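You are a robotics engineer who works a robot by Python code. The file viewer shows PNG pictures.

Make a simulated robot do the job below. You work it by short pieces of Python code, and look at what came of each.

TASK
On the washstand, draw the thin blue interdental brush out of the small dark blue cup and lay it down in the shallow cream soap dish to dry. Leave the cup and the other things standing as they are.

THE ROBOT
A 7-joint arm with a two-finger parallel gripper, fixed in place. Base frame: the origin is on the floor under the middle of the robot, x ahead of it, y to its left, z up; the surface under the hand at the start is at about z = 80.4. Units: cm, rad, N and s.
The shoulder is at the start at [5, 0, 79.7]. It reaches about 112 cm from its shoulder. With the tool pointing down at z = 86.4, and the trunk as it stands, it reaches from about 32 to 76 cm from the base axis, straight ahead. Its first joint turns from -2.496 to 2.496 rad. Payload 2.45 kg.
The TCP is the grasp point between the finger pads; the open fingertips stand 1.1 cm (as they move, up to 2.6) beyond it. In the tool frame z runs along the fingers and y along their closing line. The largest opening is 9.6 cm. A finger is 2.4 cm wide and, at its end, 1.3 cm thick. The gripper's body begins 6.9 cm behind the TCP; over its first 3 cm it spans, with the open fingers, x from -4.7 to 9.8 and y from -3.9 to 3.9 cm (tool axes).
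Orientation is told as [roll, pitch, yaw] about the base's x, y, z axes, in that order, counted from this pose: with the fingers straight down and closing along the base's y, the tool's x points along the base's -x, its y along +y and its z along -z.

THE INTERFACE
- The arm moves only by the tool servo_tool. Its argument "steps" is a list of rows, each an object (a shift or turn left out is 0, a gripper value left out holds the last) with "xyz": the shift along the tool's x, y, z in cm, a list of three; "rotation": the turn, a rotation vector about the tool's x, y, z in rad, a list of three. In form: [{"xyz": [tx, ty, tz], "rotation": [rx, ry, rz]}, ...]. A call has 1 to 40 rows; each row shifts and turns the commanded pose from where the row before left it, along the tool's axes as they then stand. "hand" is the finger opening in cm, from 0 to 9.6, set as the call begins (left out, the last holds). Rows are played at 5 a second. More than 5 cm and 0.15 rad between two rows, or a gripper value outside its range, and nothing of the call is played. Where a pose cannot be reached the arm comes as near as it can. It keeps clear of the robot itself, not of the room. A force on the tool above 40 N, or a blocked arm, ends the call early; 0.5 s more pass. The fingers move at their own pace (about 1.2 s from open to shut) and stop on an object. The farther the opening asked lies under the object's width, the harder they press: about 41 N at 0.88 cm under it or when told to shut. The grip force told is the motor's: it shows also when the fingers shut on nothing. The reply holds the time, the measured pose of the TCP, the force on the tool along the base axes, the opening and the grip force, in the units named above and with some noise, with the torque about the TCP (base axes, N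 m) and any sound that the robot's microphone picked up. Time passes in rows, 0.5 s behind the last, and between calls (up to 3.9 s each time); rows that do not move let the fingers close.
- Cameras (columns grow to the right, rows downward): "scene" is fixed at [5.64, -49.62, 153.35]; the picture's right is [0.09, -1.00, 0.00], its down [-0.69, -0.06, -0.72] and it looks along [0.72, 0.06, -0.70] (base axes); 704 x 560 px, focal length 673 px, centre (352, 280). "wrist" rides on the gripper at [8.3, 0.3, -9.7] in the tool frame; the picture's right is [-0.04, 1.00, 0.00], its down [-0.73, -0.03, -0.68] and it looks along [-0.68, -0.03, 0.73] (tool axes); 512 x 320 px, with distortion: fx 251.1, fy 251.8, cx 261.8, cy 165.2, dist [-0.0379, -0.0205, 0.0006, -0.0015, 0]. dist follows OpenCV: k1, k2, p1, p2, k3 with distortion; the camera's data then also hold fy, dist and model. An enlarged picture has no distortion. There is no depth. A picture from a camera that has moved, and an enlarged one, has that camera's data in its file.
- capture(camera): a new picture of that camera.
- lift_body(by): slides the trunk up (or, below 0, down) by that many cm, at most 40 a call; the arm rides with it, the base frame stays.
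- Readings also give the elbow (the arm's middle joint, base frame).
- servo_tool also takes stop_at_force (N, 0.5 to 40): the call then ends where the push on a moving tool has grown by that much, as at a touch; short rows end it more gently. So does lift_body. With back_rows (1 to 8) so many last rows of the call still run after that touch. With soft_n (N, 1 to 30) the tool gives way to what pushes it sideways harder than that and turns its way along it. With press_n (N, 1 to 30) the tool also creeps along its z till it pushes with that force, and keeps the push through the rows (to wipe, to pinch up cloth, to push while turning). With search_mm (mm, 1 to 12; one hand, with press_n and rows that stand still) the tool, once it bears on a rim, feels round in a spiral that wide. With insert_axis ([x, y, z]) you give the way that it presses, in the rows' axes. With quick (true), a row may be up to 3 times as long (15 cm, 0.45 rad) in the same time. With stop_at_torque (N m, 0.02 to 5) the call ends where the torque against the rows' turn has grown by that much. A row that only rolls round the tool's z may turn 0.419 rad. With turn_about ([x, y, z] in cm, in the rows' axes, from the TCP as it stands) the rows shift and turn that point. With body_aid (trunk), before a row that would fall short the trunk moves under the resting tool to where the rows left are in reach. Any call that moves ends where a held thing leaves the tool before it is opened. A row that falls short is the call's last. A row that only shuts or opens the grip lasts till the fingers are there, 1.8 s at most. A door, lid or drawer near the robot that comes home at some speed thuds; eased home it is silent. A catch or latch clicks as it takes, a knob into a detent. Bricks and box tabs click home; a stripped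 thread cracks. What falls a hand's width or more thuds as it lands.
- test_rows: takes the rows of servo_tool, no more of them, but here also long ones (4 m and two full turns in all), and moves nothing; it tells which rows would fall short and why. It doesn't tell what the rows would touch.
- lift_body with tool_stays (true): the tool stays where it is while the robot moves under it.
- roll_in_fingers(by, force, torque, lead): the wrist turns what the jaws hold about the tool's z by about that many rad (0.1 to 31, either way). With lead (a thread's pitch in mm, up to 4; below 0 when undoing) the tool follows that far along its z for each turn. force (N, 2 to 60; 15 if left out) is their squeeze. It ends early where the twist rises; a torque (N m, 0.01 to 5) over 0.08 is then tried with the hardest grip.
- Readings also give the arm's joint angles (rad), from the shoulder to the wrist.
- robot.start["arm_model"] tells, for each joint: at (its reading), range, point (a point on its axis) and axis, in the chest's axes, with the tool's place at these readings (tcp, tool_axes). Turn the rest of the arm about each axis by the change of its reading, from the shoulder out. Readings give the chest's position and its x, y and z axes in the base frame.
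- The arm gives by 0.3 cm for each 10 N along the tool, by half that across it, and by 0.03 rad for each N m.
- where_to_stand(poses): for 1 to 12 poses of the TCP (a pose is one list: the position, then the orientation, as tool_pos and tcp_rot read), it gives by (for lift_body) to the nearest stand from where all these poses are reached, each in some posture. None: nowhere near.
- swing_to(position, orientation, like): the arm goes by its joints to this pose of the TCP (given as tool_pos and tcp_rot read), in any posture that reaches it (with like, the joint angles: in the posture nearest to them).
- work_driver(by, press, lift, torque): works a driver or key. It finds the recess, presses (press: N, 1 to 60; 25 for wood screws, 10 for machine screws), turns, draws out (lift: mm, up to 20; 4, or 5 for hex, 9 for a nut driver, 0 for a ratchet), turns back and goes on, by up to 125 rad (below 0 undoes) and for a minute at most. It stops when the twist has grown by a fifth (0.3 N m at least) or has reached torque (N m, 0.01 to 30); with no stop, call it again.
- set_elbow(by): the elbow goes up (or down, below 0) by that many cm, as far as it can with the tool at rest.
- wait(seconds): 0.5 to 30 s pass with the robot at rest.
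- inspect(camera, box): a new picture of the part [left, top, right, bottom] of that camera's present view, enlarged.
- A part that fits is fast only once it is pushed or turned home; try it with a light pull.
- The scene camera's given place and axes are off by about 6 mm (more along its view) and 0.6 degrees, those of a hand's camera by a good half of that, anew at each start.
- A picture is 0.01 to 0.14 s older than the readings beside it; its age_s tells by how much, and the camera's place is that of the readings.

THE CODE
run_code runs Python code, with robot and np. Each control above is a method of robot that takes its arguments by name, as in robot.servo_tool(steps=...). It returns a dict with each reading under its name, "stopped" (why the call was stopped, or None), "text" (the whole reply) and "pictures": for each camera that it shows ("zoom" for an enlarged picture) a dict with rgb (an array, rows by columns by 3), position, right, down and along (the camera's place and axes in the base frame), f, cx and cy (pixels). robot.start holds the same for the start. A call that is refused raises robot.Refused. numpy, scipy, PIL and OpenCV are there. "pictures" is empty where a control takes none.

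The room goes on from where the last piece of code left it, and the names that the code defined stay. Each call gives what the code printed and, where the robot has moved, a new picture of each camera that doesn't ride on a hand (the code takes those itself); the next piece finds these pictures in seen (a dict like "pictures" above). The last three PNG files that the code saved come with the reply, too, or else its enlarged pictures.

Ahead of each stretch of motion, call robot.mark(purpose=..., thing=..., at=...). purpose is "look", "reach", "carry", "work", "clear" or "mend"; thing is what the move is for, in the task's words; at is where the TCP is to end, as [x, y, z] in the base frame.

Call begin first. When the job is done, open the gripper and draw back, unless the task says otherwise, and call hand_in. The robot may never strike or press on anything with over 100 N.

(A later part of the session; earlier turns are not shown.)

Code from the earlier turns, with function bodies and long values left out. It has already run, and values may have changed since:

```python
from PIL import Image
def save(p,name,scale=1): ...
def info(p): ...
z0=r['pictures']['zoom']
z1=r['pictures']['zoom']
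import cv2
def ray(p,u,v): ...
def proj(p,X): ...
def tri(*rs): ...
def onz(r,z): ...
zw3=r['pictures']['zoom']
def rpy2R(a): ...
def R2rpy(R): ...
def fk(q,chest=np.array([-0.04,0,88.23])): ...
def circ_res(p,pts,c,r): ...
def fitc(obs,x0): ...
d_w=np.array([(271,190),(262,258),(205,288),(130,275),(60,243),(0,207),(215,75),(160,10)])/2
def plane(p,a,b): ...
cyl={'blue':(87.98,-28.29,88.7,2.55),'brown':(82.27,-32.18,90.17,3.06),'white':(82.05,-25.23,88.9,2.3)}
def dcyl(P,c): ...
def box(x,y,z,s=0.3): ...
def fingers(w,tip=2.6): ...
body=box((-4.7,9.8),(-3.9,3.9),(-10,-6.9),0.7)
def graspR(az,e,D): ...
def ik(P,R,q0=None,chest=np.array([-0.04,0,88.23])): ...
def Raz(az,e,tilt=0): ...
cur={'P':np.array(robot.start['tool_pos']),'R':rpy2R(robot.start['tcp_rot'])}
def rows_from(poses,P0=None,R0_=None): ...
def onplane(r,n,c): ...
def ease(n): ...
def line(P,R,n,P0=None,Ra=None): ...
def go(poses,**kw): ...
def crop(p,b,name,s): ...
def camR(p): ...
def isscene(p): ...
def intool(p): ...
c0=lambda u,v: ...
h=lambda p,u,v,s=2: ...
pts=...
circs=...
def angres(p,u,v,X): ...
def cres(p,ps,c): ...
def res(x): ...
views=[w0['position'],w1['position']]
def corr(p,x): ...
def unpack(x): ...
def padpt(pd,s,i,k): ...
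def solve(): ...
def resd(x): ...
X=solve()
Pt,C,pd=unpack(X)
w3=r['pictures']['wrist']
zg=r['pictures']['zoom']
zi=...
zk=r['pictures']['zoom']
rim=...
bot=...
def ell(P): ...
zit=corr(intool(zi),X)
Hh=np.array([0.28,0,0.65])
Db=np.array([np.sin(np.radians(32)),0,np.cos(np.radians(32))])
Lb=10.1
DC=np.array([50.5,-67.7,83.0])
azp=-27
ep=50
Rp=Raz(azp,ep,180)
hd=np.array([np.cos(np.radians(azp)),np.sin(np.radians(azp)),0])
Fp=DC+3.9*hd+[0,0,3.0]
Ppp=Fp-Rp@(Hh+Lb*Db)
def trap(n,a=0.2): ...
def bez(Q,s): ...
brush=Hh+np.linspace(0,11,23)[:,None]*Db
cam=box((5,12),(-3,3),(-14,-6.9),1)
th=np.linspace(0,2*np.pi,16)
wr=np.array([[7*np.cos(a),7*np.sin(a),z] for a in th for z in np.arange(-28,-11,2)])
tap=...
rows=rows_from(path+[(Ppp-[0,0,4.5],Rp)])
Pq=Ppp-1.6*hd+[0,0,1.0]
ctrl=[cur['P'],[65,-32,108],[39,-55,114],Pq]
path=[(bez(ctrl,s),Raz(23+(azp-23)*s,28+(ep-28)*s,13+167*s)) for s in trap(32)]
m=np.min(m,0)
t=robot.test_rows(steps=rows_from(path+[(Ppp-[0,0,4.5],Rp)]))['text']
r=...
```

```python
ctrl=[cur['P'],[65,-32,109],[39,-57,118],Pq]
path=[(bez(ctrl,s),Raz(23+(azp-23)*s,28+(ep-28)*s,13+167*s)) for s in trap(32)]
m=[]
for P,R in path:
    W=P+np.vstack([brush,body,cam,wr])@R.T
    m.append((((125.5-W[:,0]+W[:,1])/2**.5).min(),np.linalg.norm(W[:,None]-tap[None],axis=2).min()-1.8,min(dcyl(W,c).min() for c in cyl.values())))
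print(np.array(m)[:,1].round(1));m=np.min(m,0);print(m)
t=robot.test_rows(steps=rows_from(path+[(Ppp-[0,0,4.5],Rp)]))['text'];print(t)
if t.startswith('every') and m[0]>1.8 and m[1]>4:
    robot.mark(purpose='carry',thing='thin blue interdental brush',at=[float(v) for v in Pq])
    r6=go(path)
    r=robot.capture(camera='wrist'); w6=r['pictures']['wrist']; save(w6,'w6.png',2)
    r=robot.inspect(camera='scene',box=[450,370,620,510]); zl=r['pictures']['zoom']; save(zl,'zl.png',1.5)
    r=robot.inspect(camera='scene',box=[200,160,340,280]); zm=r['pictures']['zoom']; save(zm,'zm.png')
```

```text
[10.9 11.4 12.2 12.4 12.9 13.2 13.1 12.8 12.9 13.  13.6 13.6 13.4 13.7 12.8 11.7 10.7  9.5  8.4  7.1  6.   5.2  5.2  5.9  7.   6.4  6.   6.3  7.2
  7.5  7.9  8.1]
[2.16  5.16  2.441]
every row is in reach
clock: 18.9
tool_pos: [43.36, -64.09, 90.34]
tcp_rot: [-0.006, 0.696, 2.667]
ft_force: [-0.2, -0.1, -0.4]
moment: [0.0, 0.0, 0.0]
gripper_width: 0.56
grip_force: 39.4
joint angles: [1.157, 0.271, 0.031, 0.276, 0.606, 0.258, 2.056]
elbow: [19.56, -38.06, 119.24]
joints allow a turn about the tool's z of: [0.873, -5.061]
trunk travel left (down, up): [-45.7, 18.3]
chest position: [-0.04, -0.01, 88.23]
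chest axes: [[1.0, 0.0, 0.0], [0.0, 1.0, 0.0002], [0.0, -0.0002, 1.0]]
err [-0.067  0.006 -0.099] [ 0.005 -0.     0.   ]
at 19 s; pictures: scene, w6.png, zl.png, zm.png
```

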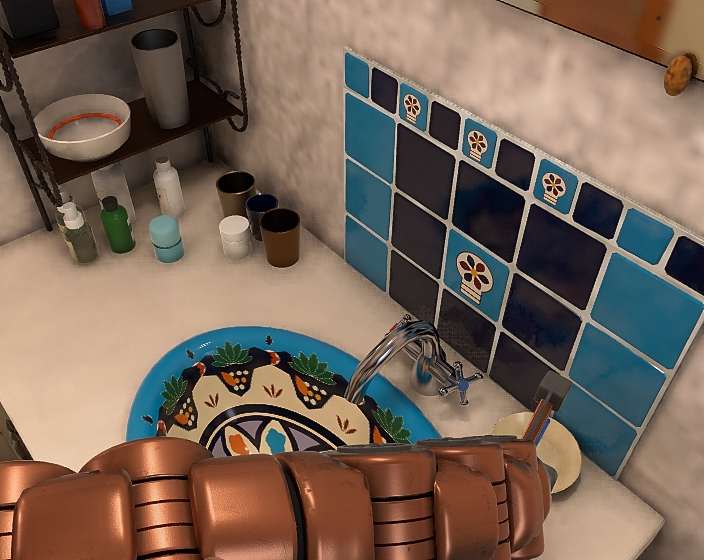

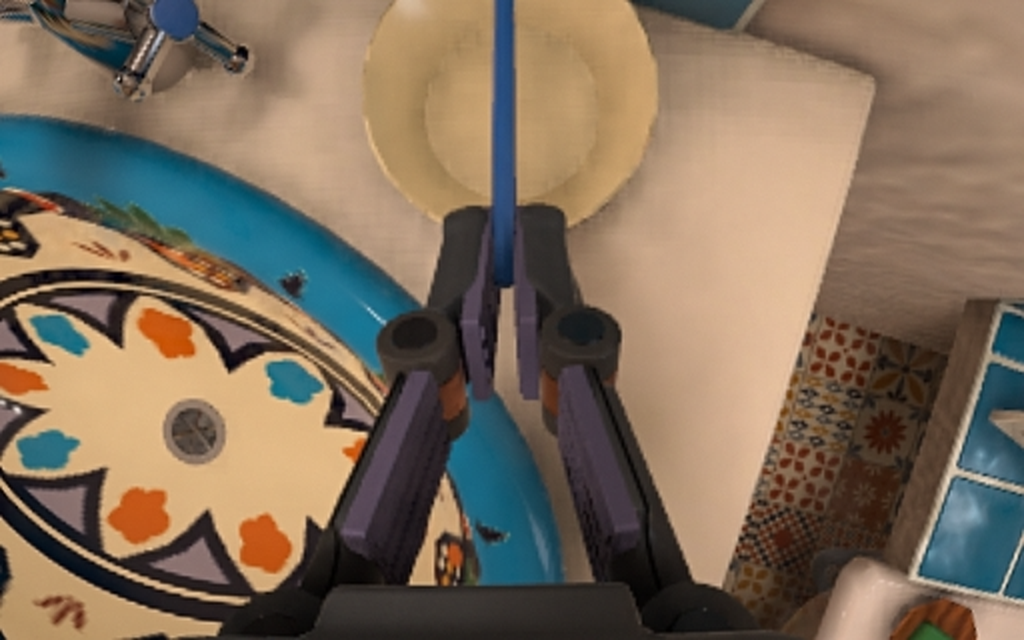

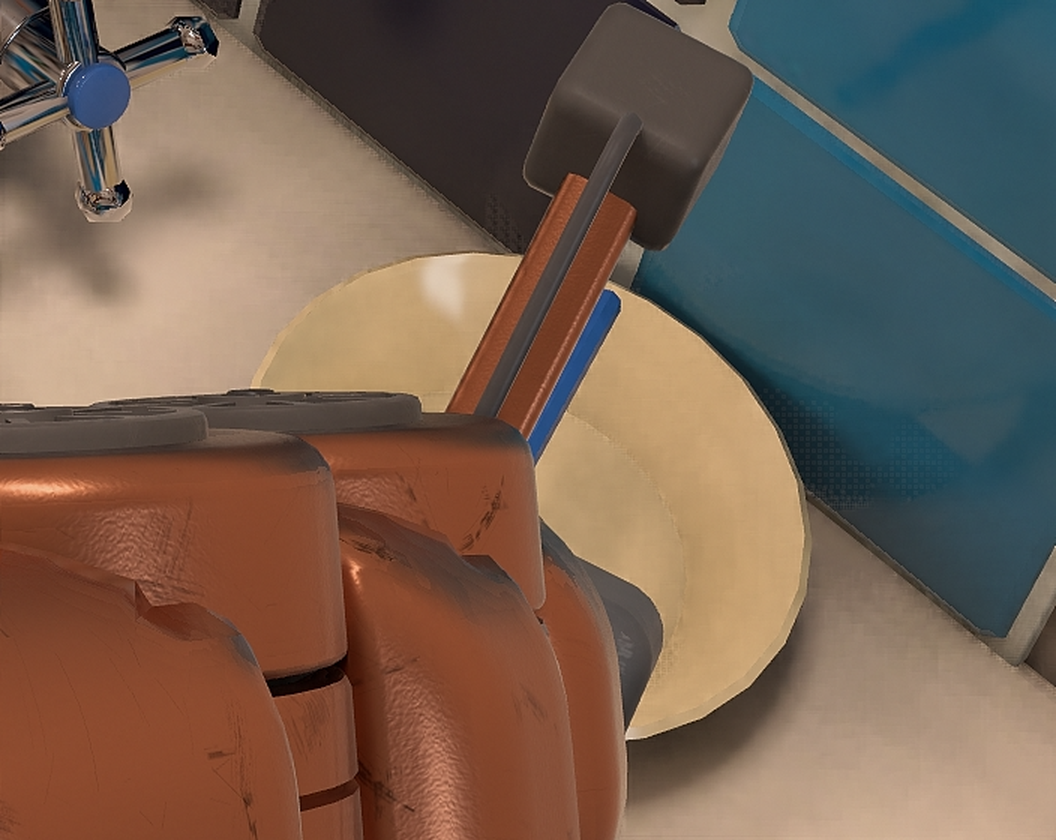

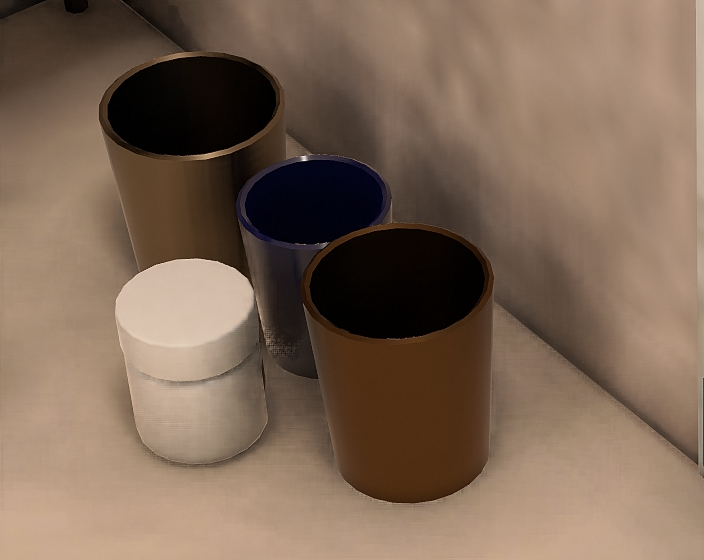

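```python
r=robot.inspect(camera='wrist',box=[160,0,350,150]); zn=r['pictures']['zoom']; save(zn,'zn.png',3)
Pm=np.array(r6['tool_pos']);Rm=rpy2R(r6['tcp_rot'])
o,d=ray(corr(zl,X),611/1.5,299/1.5)
for z in (86,86.5,87,87.5,88):
    F=Rm.T@(onz((o,d),z)-Pm);print(z,F,np.linalg.norm(F-Hh),np.degrees(np.arctan2(*(F-Hh)[[0,2]])))
print(proj(corr(w6,X),[Pt['cap'],Pt['drop']])*2)
```

```text
86 [ 5.502  0.108 10.251] 10.930062294814709 28.539498863697574
86.5 [5.531 0.137 9.625] 10.398976639804081 30.333940323489703
87 [5.561 0.166 8.998] 9.879304357006344 32.31949387885882
87.5 [5.591 0.195 8.371] 9.372944043258293 34.5227883954577
88 [5.621 0.224 7.744] 8.882172680952028 36.974005941635845
[[169.008  14.8  ]
 [292.417 289.332]]
at 19 s; pictures: zn.png
```

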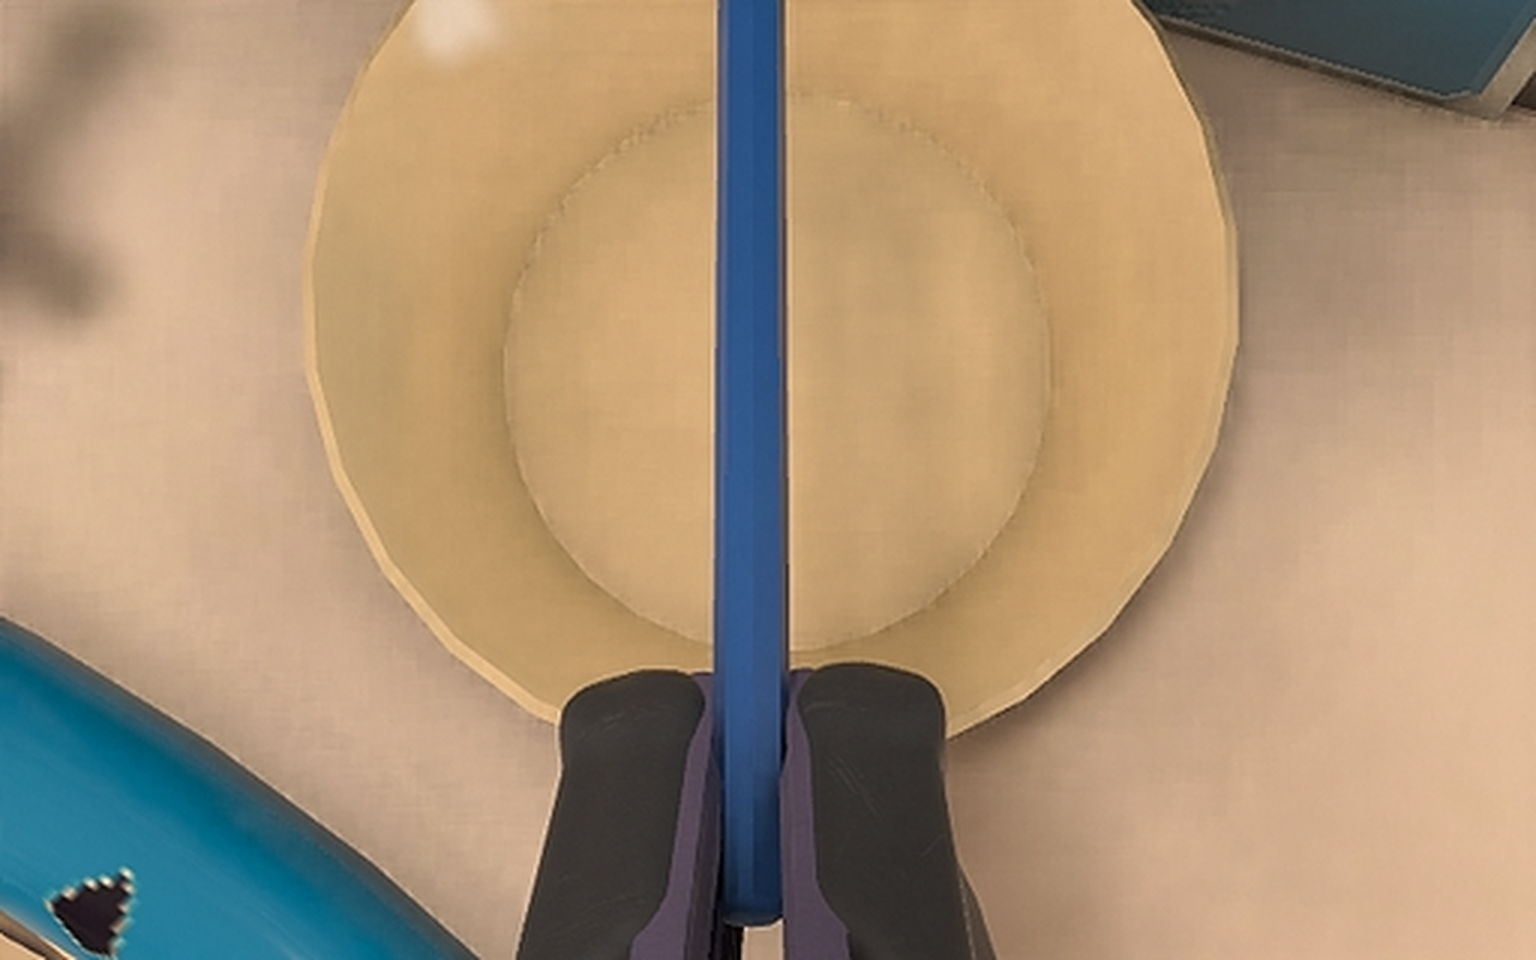

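```python
views.append(w6['position']);views.append(w3['position'])
pts['tip'].append(h(zg,693,588,3))
pts['cap'].append(h(w6,175,17));pts['drop'].append(h(w6,293,284))
pts['tc']=[h(zn,1497,118,3),h(zl,1017,664,1.5)]
rim_n=np.array([(415,0),(350,105),(312,210),(303,320),(330,470),(385,582),(470,670),(545,720),(965,732),(1100,635),(1175,535),(1225,420),(1241,290),(1215,135),(1165,30)])/3
bot_n=np.array([(700,103),(600,160),(525,265),(503,370),(535,505),(620,605),(700,640),(830,645),(935,602),(1020,500),(1052,365),(1020,240),(935,140),(820,96)])/3
circs['dish']=([(zn,rim_n),(z1,rim)],[50.5,-67.7,83,5.6])
circs['floor']=([(zn,bot_n),(z1,bot)],[50.5,-67.7,80.8,3.6])
X=solve();Pt,C,pd=unpack(X)
o,d=ray(corr(zl,X),611/1.5,299/1.5)
for z in (86.5,87,87.5):
    F=Rm.T@(onz((o,d),z)-Pm);print(z,F,np.linalg.norm(F-Hh),np.degrees(np.arctan2(*(F-Hh)[[0,2]])))
znt=corr(intool(zn),X)
print('H',onplane(ray(znt,752/3,917/3),[1,0,0],0.28))
```

```text
cost 18.073654722349133 [ 0.053  0.024 -0.517 -0.001  0.002  0.002  0.492  0.002  1.156  0.     0.001  0.002] sd [0.034 0.077 0.083] [0.185 0.066 0.07 ]
[[ 0.01   0.018  0.052 -0.001  0.001  0.   ]
 [-0.032  0.011 -0.032 -0.    -0.001 -0.   ]
 [-0.002 -0.046  0.002  0.002 -0.     0.   ]
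 [ 0.009  0.023 -0.047  0.    -0.    -0.001]
 [ 0.026  0.018  0.003 -0.     0.     0.   ]]
{'tip': array([ 88.488, -30.582,  89.287]), 'J1': array([ 84.324, -42.011,  90.69 ]), 'J2': array([ 84.342, -42.059, 100.733]), 'J3': array([ 77.454, -48.903,  90.676]), 'junc': array([ 63.17 , -63.268,  90.69 ]), 'drop': array([ 48.623, -56.343,  81.342]), 'cap': array([ 56.827, -59.09 ,  86.349]), 'dot': array([ 52.411, -50.676,  75.717]), 'dot2': array([ 53.475, -49.806,  75.758]), 'tc': array([ 48.82 , -77.721,  80.383])}
{'blue': array([ 90.833, -27.638,  86.535,   2.687]), 'brown': array([ 85.015, -31.727,  87.884,   3.2  ]), 'dish': array([ 50.442, -67.721,  82.981,   5.566]), 'floor': array([ 50.557, -67.754,  80.567,   3.684])}
[[1.183 0.96 ]
 [2.484 4.269]
 [0.032 0.197]]
{'sp': 0.4, 'sr': 0.2, 'wp': 4.7, 'wr': 0.2, 'v': 3.1, 'tip': 0.4, 'J1': 0.7, 'J2': 0.3, 'J3': 0.1, 'junc': 0.0, 'drop': 4.5, 'cap': 1.9, 'dot': 0.0, 'dot2': 0.1, 'tc': 0.0, 'blue': 1.1, 'brown': 5.9, 'dish': 2.3, 'floor': 2.5, 'pad': 6.6, 'padp': 0.9, 'geo': 0.3}
86.5 [5.537 0.202 9.629] 10.40687128183488 30.349238680469494
87 [5.567 0.231 9.002] 9.88790325741264 32.33488947896883
87.5 [5.597 0.261 8.376] 9.382286027208721 34.53792090879249
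H [ 0.28  -0.003  0.393]
at 19 s; pictures: none, as the robot has not moved
```

```python
Hh=np.array([0.17,0,0.56]);Ft=np.array([5.53,0,9.05]);DC=np.array([50.47,-67.73,0])
prof=np.vstack([np.linspace([0,80.57],[3.68,80.57],40),np.linspace([3.68,80.57],[5.40,82.98],60),np.linspace([5.4,82.98],[5.6,82.98],5)])
def ddish(W):
    q=np.stack([np.hypot(*(W[:,:2]-DC[:2]).T),W[:,2]],1)
    d=np.linalg.norm(q[:,None]-prof[None],axis=2).min(1)
    inside=(q[:,0]<5.6)&(q[:,1]<np.interp(q[:,0],prof[:,0],prof[:,1]))
    return np.where(inside,-d,d)
def place(rF,e,gap=0.05):
    R=Raz(azp,e,180);b=R@(Ft-Hh);b/=np.linalg.norm(b);dn=np.cross(b,np.cross(b,[0,0,1]));dn/=np.linalg.norm(dn)
    E=DC+rF*hd+[0,0,np.interp(rF,prof[:,0],prof[:,1])+gap]
    return E-0.29*dn-R@Ft,R
for rF in (3.9,4.2,4.4,4.6):
    for e in (48,50,52,54,56,58):
        P,R=place(rF,e);H=P+R@Hh
        print(rF,e,P,'H r %.2f z %.2f'%((H-DC)@hd,H[2]),'clear %.2f'%ddish(P+fingers(1.3)@R.T).min(),'body z %.1f'%(P+body@R.T)[:,2].min())
```

```text
3.9 48 [ 44.958 -64.921  84.233] H r -5.69 z 83.93 clear -1.01 body z 86.2
3.9 50 [ 45.066 -64.976  84.583] H r -5.57 z 84.26 clear -0.80 body z 86.8
3.9 52 [ 45.185 -65.037  84.928] H r -5.45 z 84.59 clear -0.59 body z 87.5
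3.9 54 [ 45.315 -65.103  85.269] H r -5.32 z 84.92 clear -0.45 body z 88.1
3.9 56 [ 45.455 -65.175  85.604] H r -5.17 z 85.23 clear -0.20 body z 88.7
3.9 58 [ 45.605 -65.251  85.934] H r -5.02 z 85.55 clear 0.11 body z 89.3
4.2 48 [ 45.225 -65.058  84.653] H r -5.39 z 84.35 clear -0.64 body z 86.6
4.2 50 [ 45.333 -65.113  85.003] H r -5.27 z 84.68 clear -0.43 body z 87.3
4.2 52 [ 45.452 -65.173  85.348] H r -5.15 z 85.01 clear -0.20 body z 87.9
4.2 54 [ 45.582 -65.239  85.689] H r -5.02 z 85.34 clear 0.03 body z 88.5
4.2 56 [ 45.722 -65.311  86.025] H r -4.87 z 85.66 clear 0.27 body z 89.1
4.2 58 [ 45.873 -65.388  86.354] H r -4.72 z 85.97 clear 0.58 body z 89.7
4.4 48 [ 45.403 -65.148  84.933] H r -5.19 z 84.63 clear -0.33 body z 86.9
4.4 50 [ 45.511 -65.203  85.283] H r -5.07 z 84.96 clear -0.11 body z 87.5
4.4 52 [ 45.63  -65.264  85.629] H r -4.95 z 85.29 clear 0.12 body z 88.2
4.4 54 [ 45.76  -65.33   85.969] H r -4.82 z 85.62 clear 0.34 body z 88.8
4.4 56 [ 45.9   -65.402  86.305] H r -4.67 z 85.94 clear 0.60 body z 89.4
4.4 58 [ 46.051 -65.478  86.634] H r -4.52 z 86.25 clear 0.91 body z 90.0
4.6 48 [ 45.581 -65.239  85.213] H r -4.99 z 84.91 clear -0.04 body z 87.2
4.6 50 [ 45.69  -65.294  85.563] H r -4.87 z 85.24 clear 0.20 body z 87.8
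4.6 52 [ 45.809 -65.355  85.909] H r -4.75 z 85.57 clear 0.43 body z 88.5
4.6 54 [ 45.938 -65.421  86.25 ] H r -4.62 z 85.90 clear 0.66 body z 89.1
4.6 56 [ 46.079 -65.492  86.585] H r -4.47 z 86.22 clear 0.94 body z 89.7
4.6 58 [ 46.229 -65.569  86.915] H r -4.32 z 86.53 clear 1.24 body z 90.3
at 19 s; pictures: none, as the robot has not moved
```

```python
Pd,Rd=place(4.5,51.3,gap=0.05);print(Pd,ddish(Pd+fingers(1.3)@Rd.T).min())
P0=cur['P'].copy();ctrl=[P0,Pd+[0,0,2.2]-0.3*hd,Pd]
path=[(bez(ctrl,s),Raz(azp,ep+(51.3-ep)*s,180)) for s in ease(12)]
print(robot.test_rows(steps=rows_from(path))['text'])
robot.mark(purpose='carry',thing='thin blue interdental brush',at=[float(v) for v in Pd])
r7=go(path,stop_at_force=3.5)
r=robot.inspect(camera='wrist',box=[140,0,370,190]); zo=r['pictures']['zoom']; save(zo,'zo.png',3)
r=robot.inspect(camera='scene',box=[450,370,620,510]); zp=r['pictures']['zoom']; save(zp,'zp.png',1.5)
```

```text
[ 45.677 -65.288  85.648] 0.19191905942101492
every row is in reach
clock: 22.2
tool_pos: [45.57, -65.21, 85.86]
tcp_rot: [-0.004, 0.679, 2.669]
ft_force: [0.9, -0.7, 0.3]
moment: [-0.05, 0.0, 0.01]
gripper_width: 0.56
grip_force: 39.3
joint angles: [1.133, 0.309, 0.023, 0.257, 0.604, 0.248, 2.075]
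elbow: [21.92, -39.54, 115.82]
joints allow a turn about the tool's z of: [0.873, -5.061]
trunk travel left (down, up): [-45.7, 18.3]
chest position: [-0.04, -0.01, 88.23]
chest axes: [[1.0, 0.0, 0.0], [0.0, 1.0, 0.0001], [0.0, -0.0001, 1.0]]
stopped in row 12: the force on the tool changed by as much as was asked; the commanded pose now lies on the row's line, as far along as the tool got
err [-0.107  0.078  0.212] [ 0.001 -0.005  0.001]
at 22 s; pictures: scene, zo.png, zp.png
```

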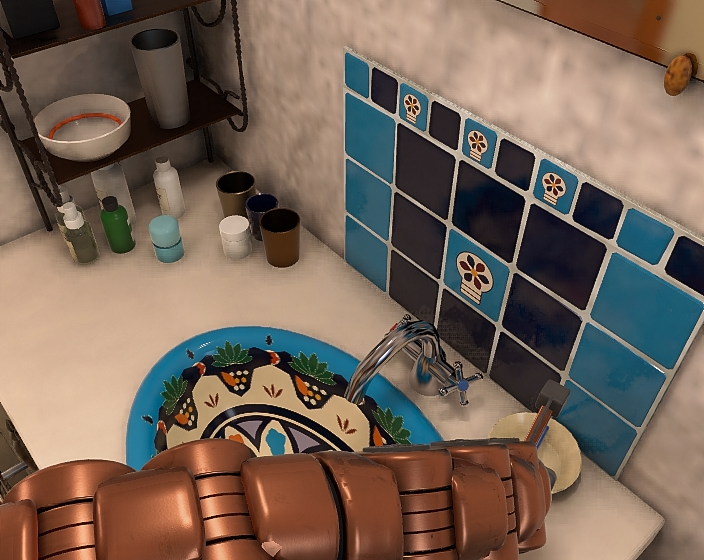

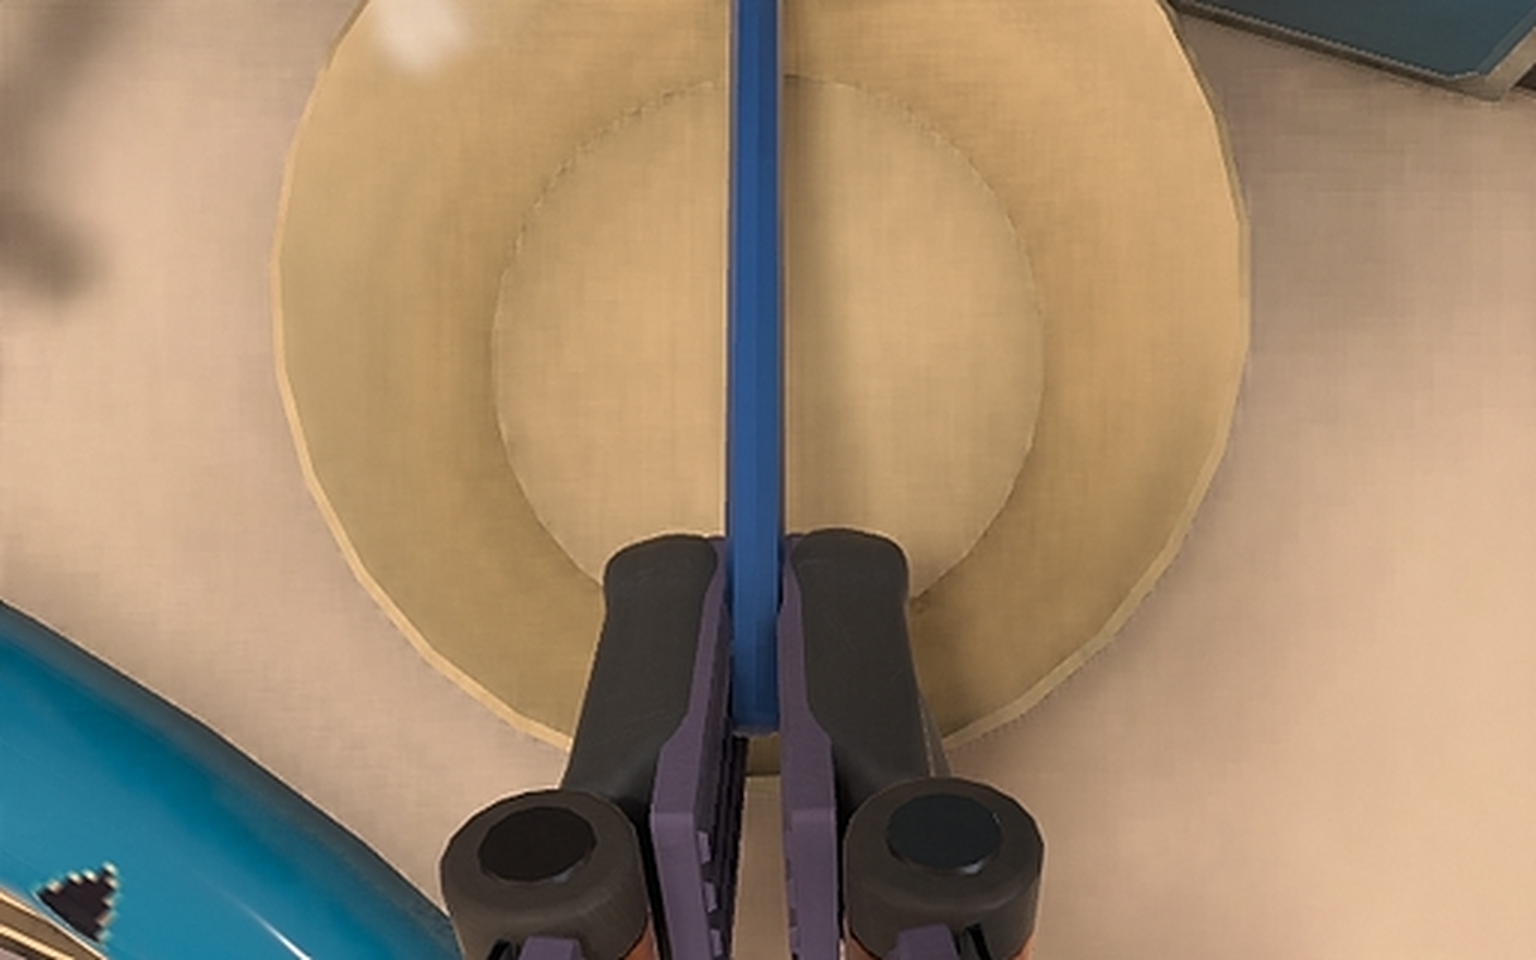

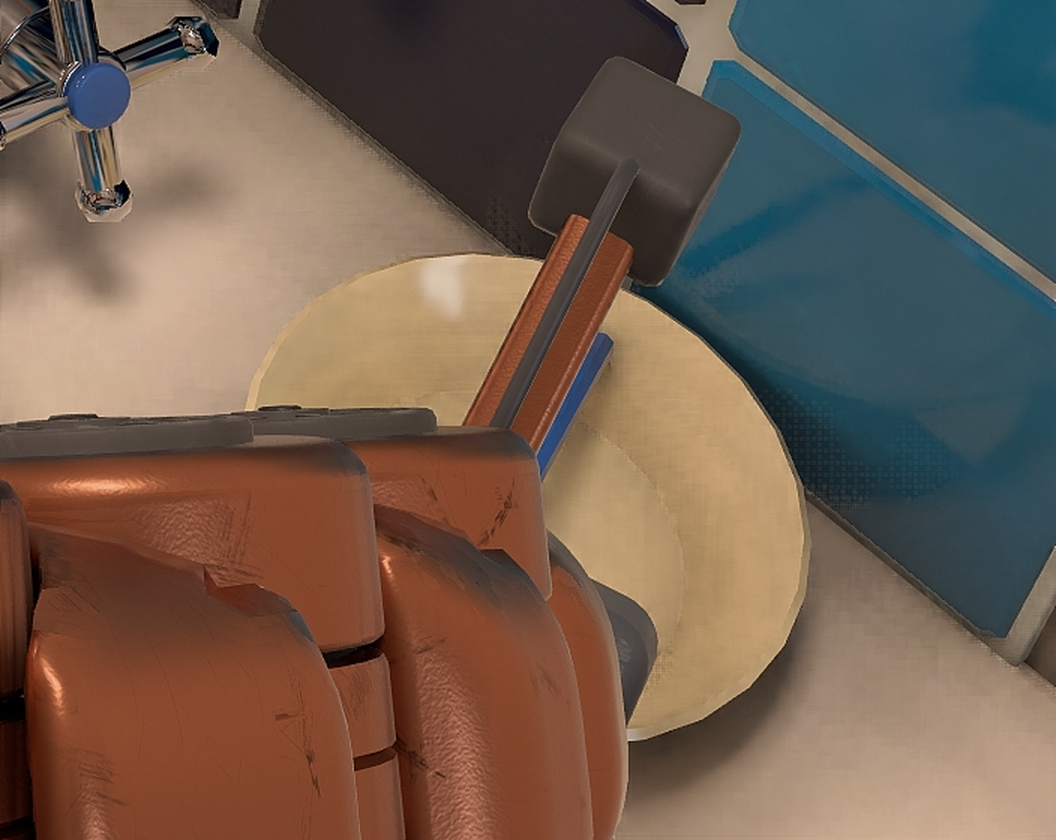

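```python
robot.mark(purpose='clear',thing='thin blue interdental brush',at=[float(v) for v in cur['P']])
r8=go([(cur['P'],cur['R'])]*2,hand=1.3)
r=robot.inspect(camera='wrist',box=[140,0,370,190]); zq=r['pictures']['zoom']; save(zq,'zq.png',2)
r=robot.inspect(camera='scene',box=[450,370,620,510]); zr=r['pictures']['zoom']; save(zr,'zr.png',1.5)
```

```text
clock: 23.0
tool_pos: [45.57, -65.22, 85.87]
tcp_rot: [-0.004, 0.679, 2.669]
ft_force: [-0.2, -0.1, 1.4]
mean force: [0.44, 0.02, 1.16]
moment: [0.02, -0.02, 0.01]
gripper_width: 1.3
grip_force: 0.1
joint angles: [1.133, 0.309, 0.023, 0.257, 0.604, 0.248, 2.075]
elbow: [21.92, -39.54, 115.82]
joints allow a turn about the tool's z of: [0.873, -5.061]
trunk travel left (down, up): [-45.7, 18.3]
chest position: [-0.04, -0.01, 88.23]
chest axes: [[1.0, 0.0, 0.0], [0.0, 1.0, 0.0001], [0.0, -0.0001, 1.0]]
err [ 0.   -0.01  0.01] [0. 0. 0.]
at 23 s; pictures: scene, zq.png, zr.png
```

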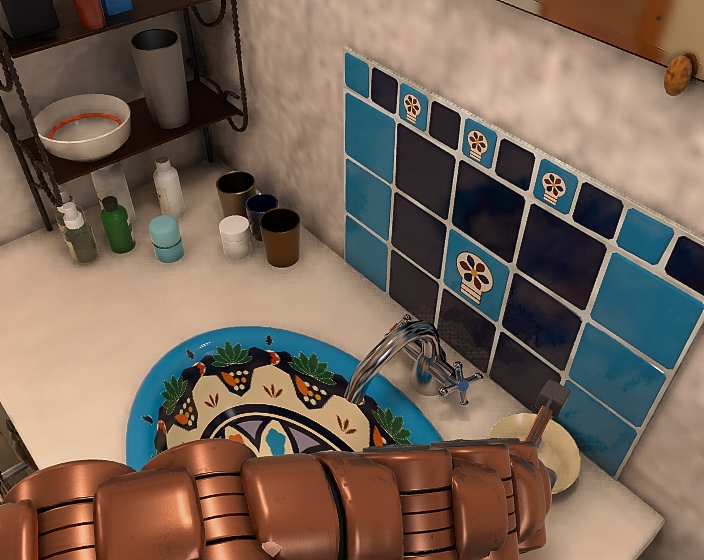

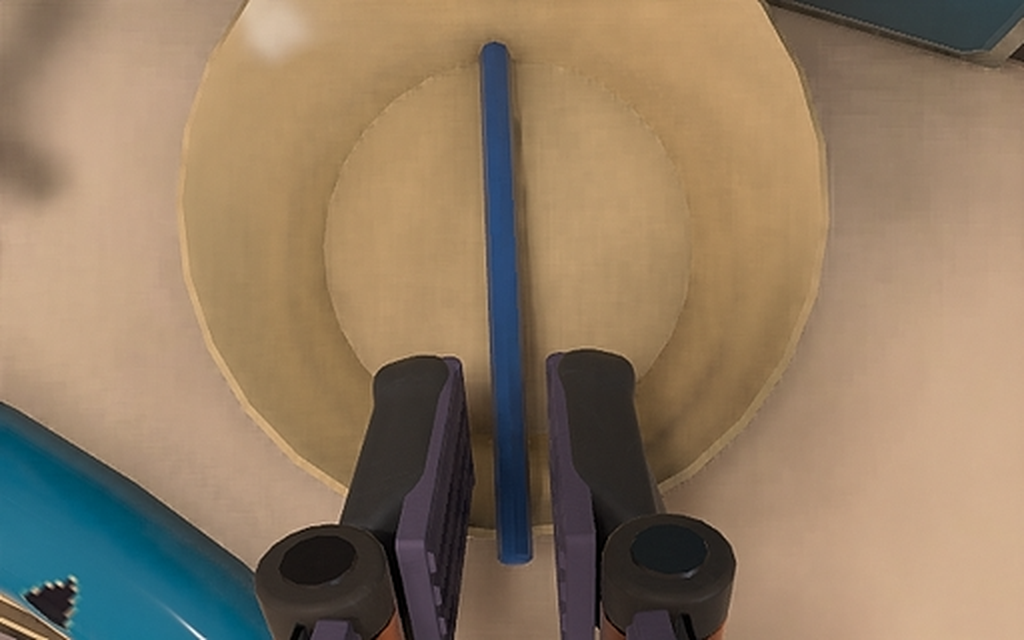

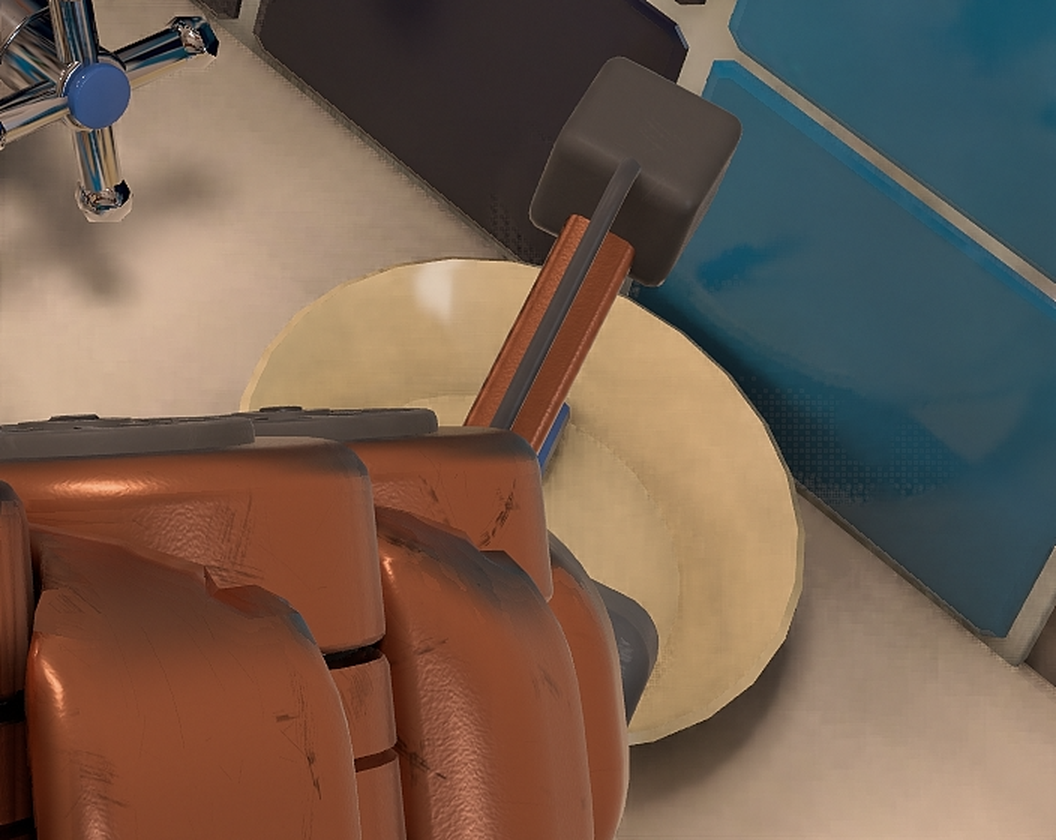

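```python
Pa=cur['P']+[0,0,3.0];Pe=cur['P']+[0,0,14]-7*hd;Re=cur['R']
p1=[(cur['P']+(Pa-cur['P'])*s,Re) for s in (0.12,0.45,1.0)]
ctrl=[Pa,Pa+[0,0,5],Pe];p2=[(bez(ctrl,s),Re) for s in ease(8)]
t=robot.test_rows(steps=rows_from(p1+p2))['text'];print(t)
if t.startswith('every'):
    robot.mark(purpose='clear',thing='thin blue interdental brush',at=[float(v) for v in Pe])
    go(p1);r9=go(p2,hand=9.6)
    r=robot.capture(camera='wrist'); w9=r['pictures']['wrist']; save(w9,'w9.png',2)
    r=robot.inspect(camera='scene',box=[460,390,610,510]); zt=r['pictures']['zoom']; save(zt,'zt.png')
```

```text
every row is in reach
clock: 24.0
tool_pos: [45.82, -65.14, 88.82]
tcp_rot: [-0.004, 0.677, 2.669]
ft_force: [-0.4, -0.2, -0.5]
moment: [0.02, 0.03, -0.04]
gripper_width: 1.3
grip_force: 0.2
joint angles: [1.148, 0.298, 0.01, 0.244, 0.576, 0.267, 2.136]
elbow: [21.95, -38.95, 117.44]
joints allow a turn about the tool's z of: [0.873, -5.061]
trunk travel left (down, up): [-45.7, 18.3]
chest position: [-0.04, -0.01, 88.23]
chest axes: [[1.0, 0.0, 0.0], [0.0, 1.0, 0.0001], [0.0, -0.0001, 1.0]]
err [ 0.25  0.07 -0.04] [ 0.001  0.002 -0.   ]
clock: 25.9
tool_pos: [39.39, -61.96, 99.81]
tcp_rot: [-0.002, 0.679, 2.667]
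ft_force: [0.0, 1.0, 0.1]
moment: [-0.01, -0.01, 0.01]
gripper_width: 9.59
grip_force: 0.0
joint angles: [1.201, 0.218, 0.031, 0.267, 0.501, 0.323, 2.171]
elbow: [16.35, -34.37, 125.48]
joints allow a turn about the tool's z of: [0.873, -5.236]
trunk travel left (down, up): [-45.7, 18.3]
chest position: [-0.04, -0.01, 88.23]
chest axes: [[1.0, 0.0, 0.0], [0.0, 1.0, 0.0001], [0.0, -0.0001, 1.0]]
err [ 0.057  0.072 -0.05 ] [-0.001  0.001 -0.003]
at 26 s; pictures: scene, w9.png, zt.png
```

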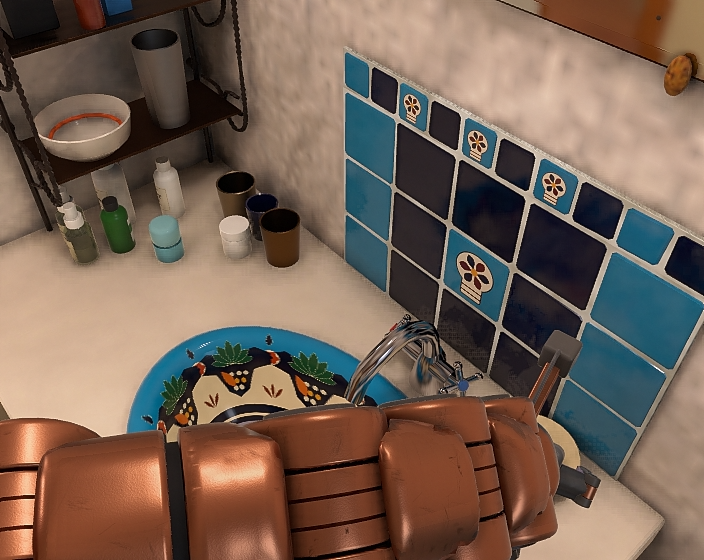

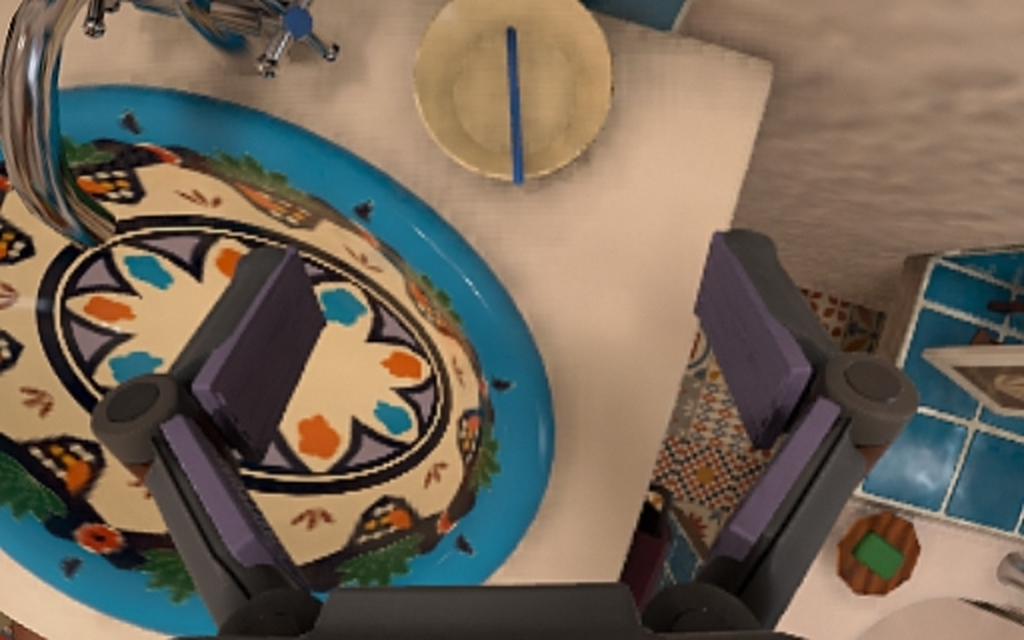

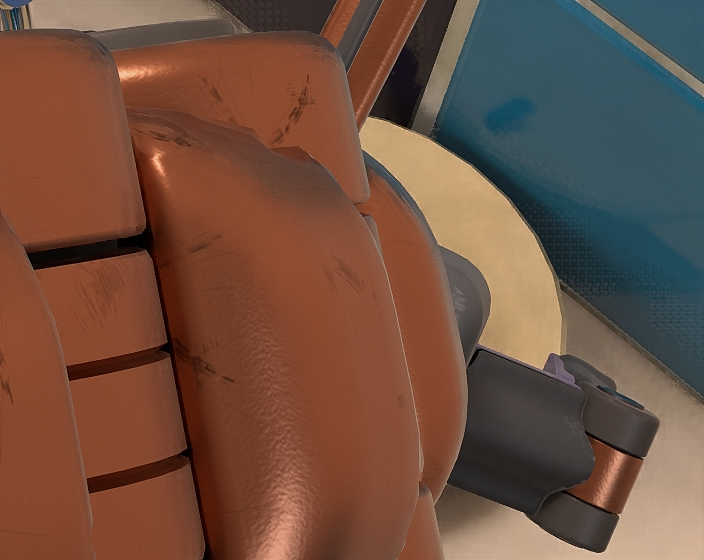

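```python
r=robot.inspect(camera='wrist',box=[190,0,330,105]); zu=r['pictures']['zoom']; save(zu,'zu.png',2)
r=robot.inspect(camera='scene',box=[200,160,340,280]); zv=r['pictures']['zoom']
Image.fromarray(np.hstack([z0['rgb'],zv['rgb']])).save('cmp.png')
```

```text
at 26 s; pictures: zu.png, cmp.png
```

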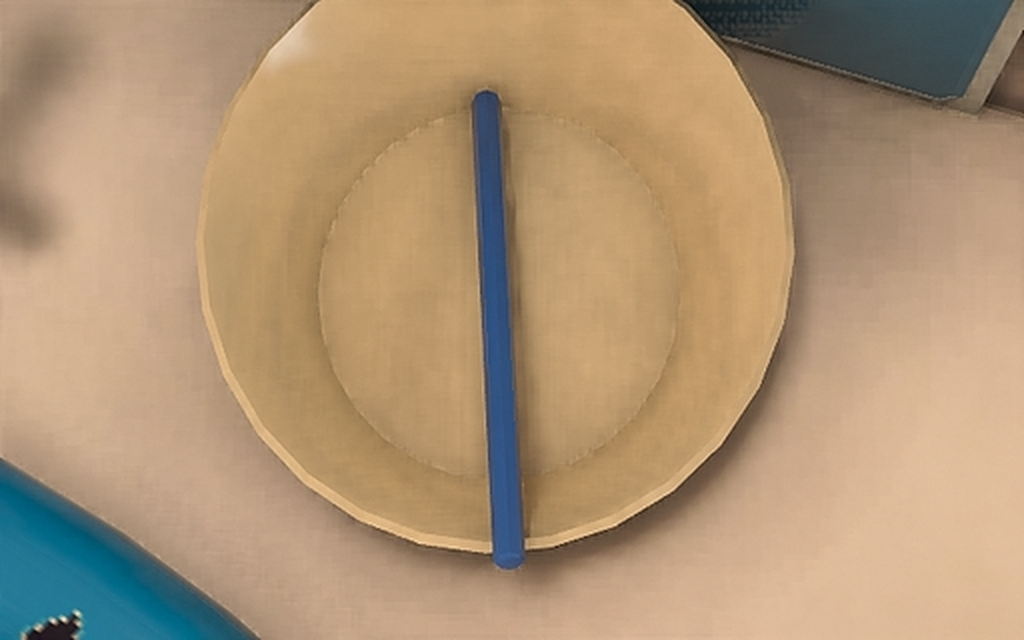

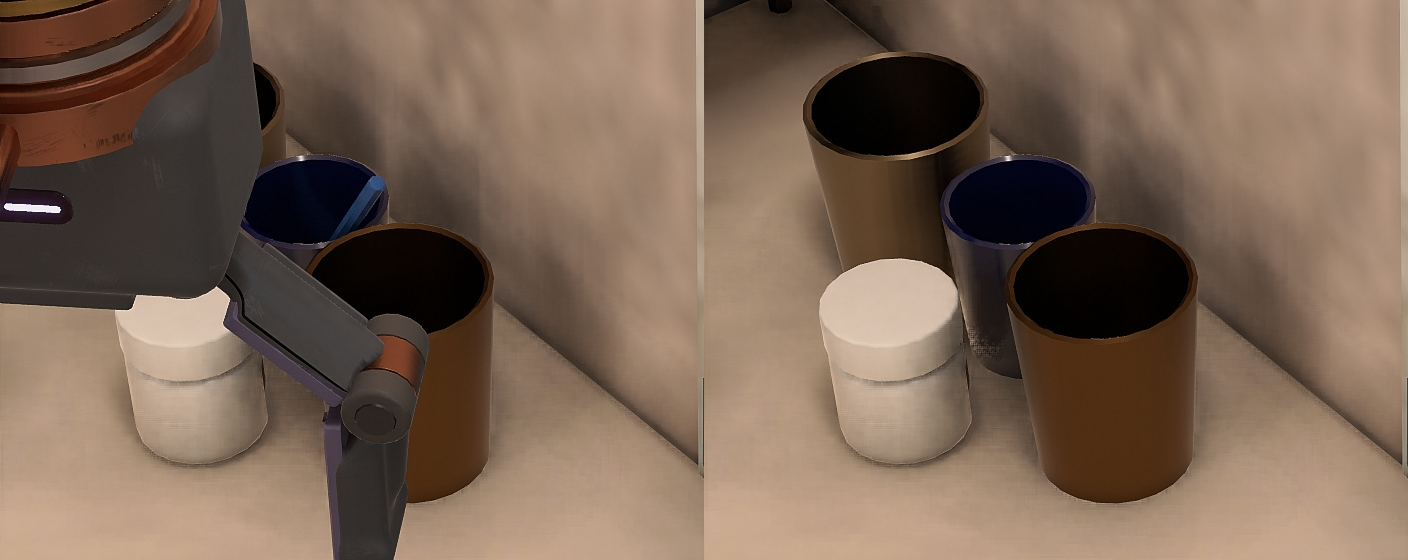

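Request:
hand_in()

```text
Handed in.
```

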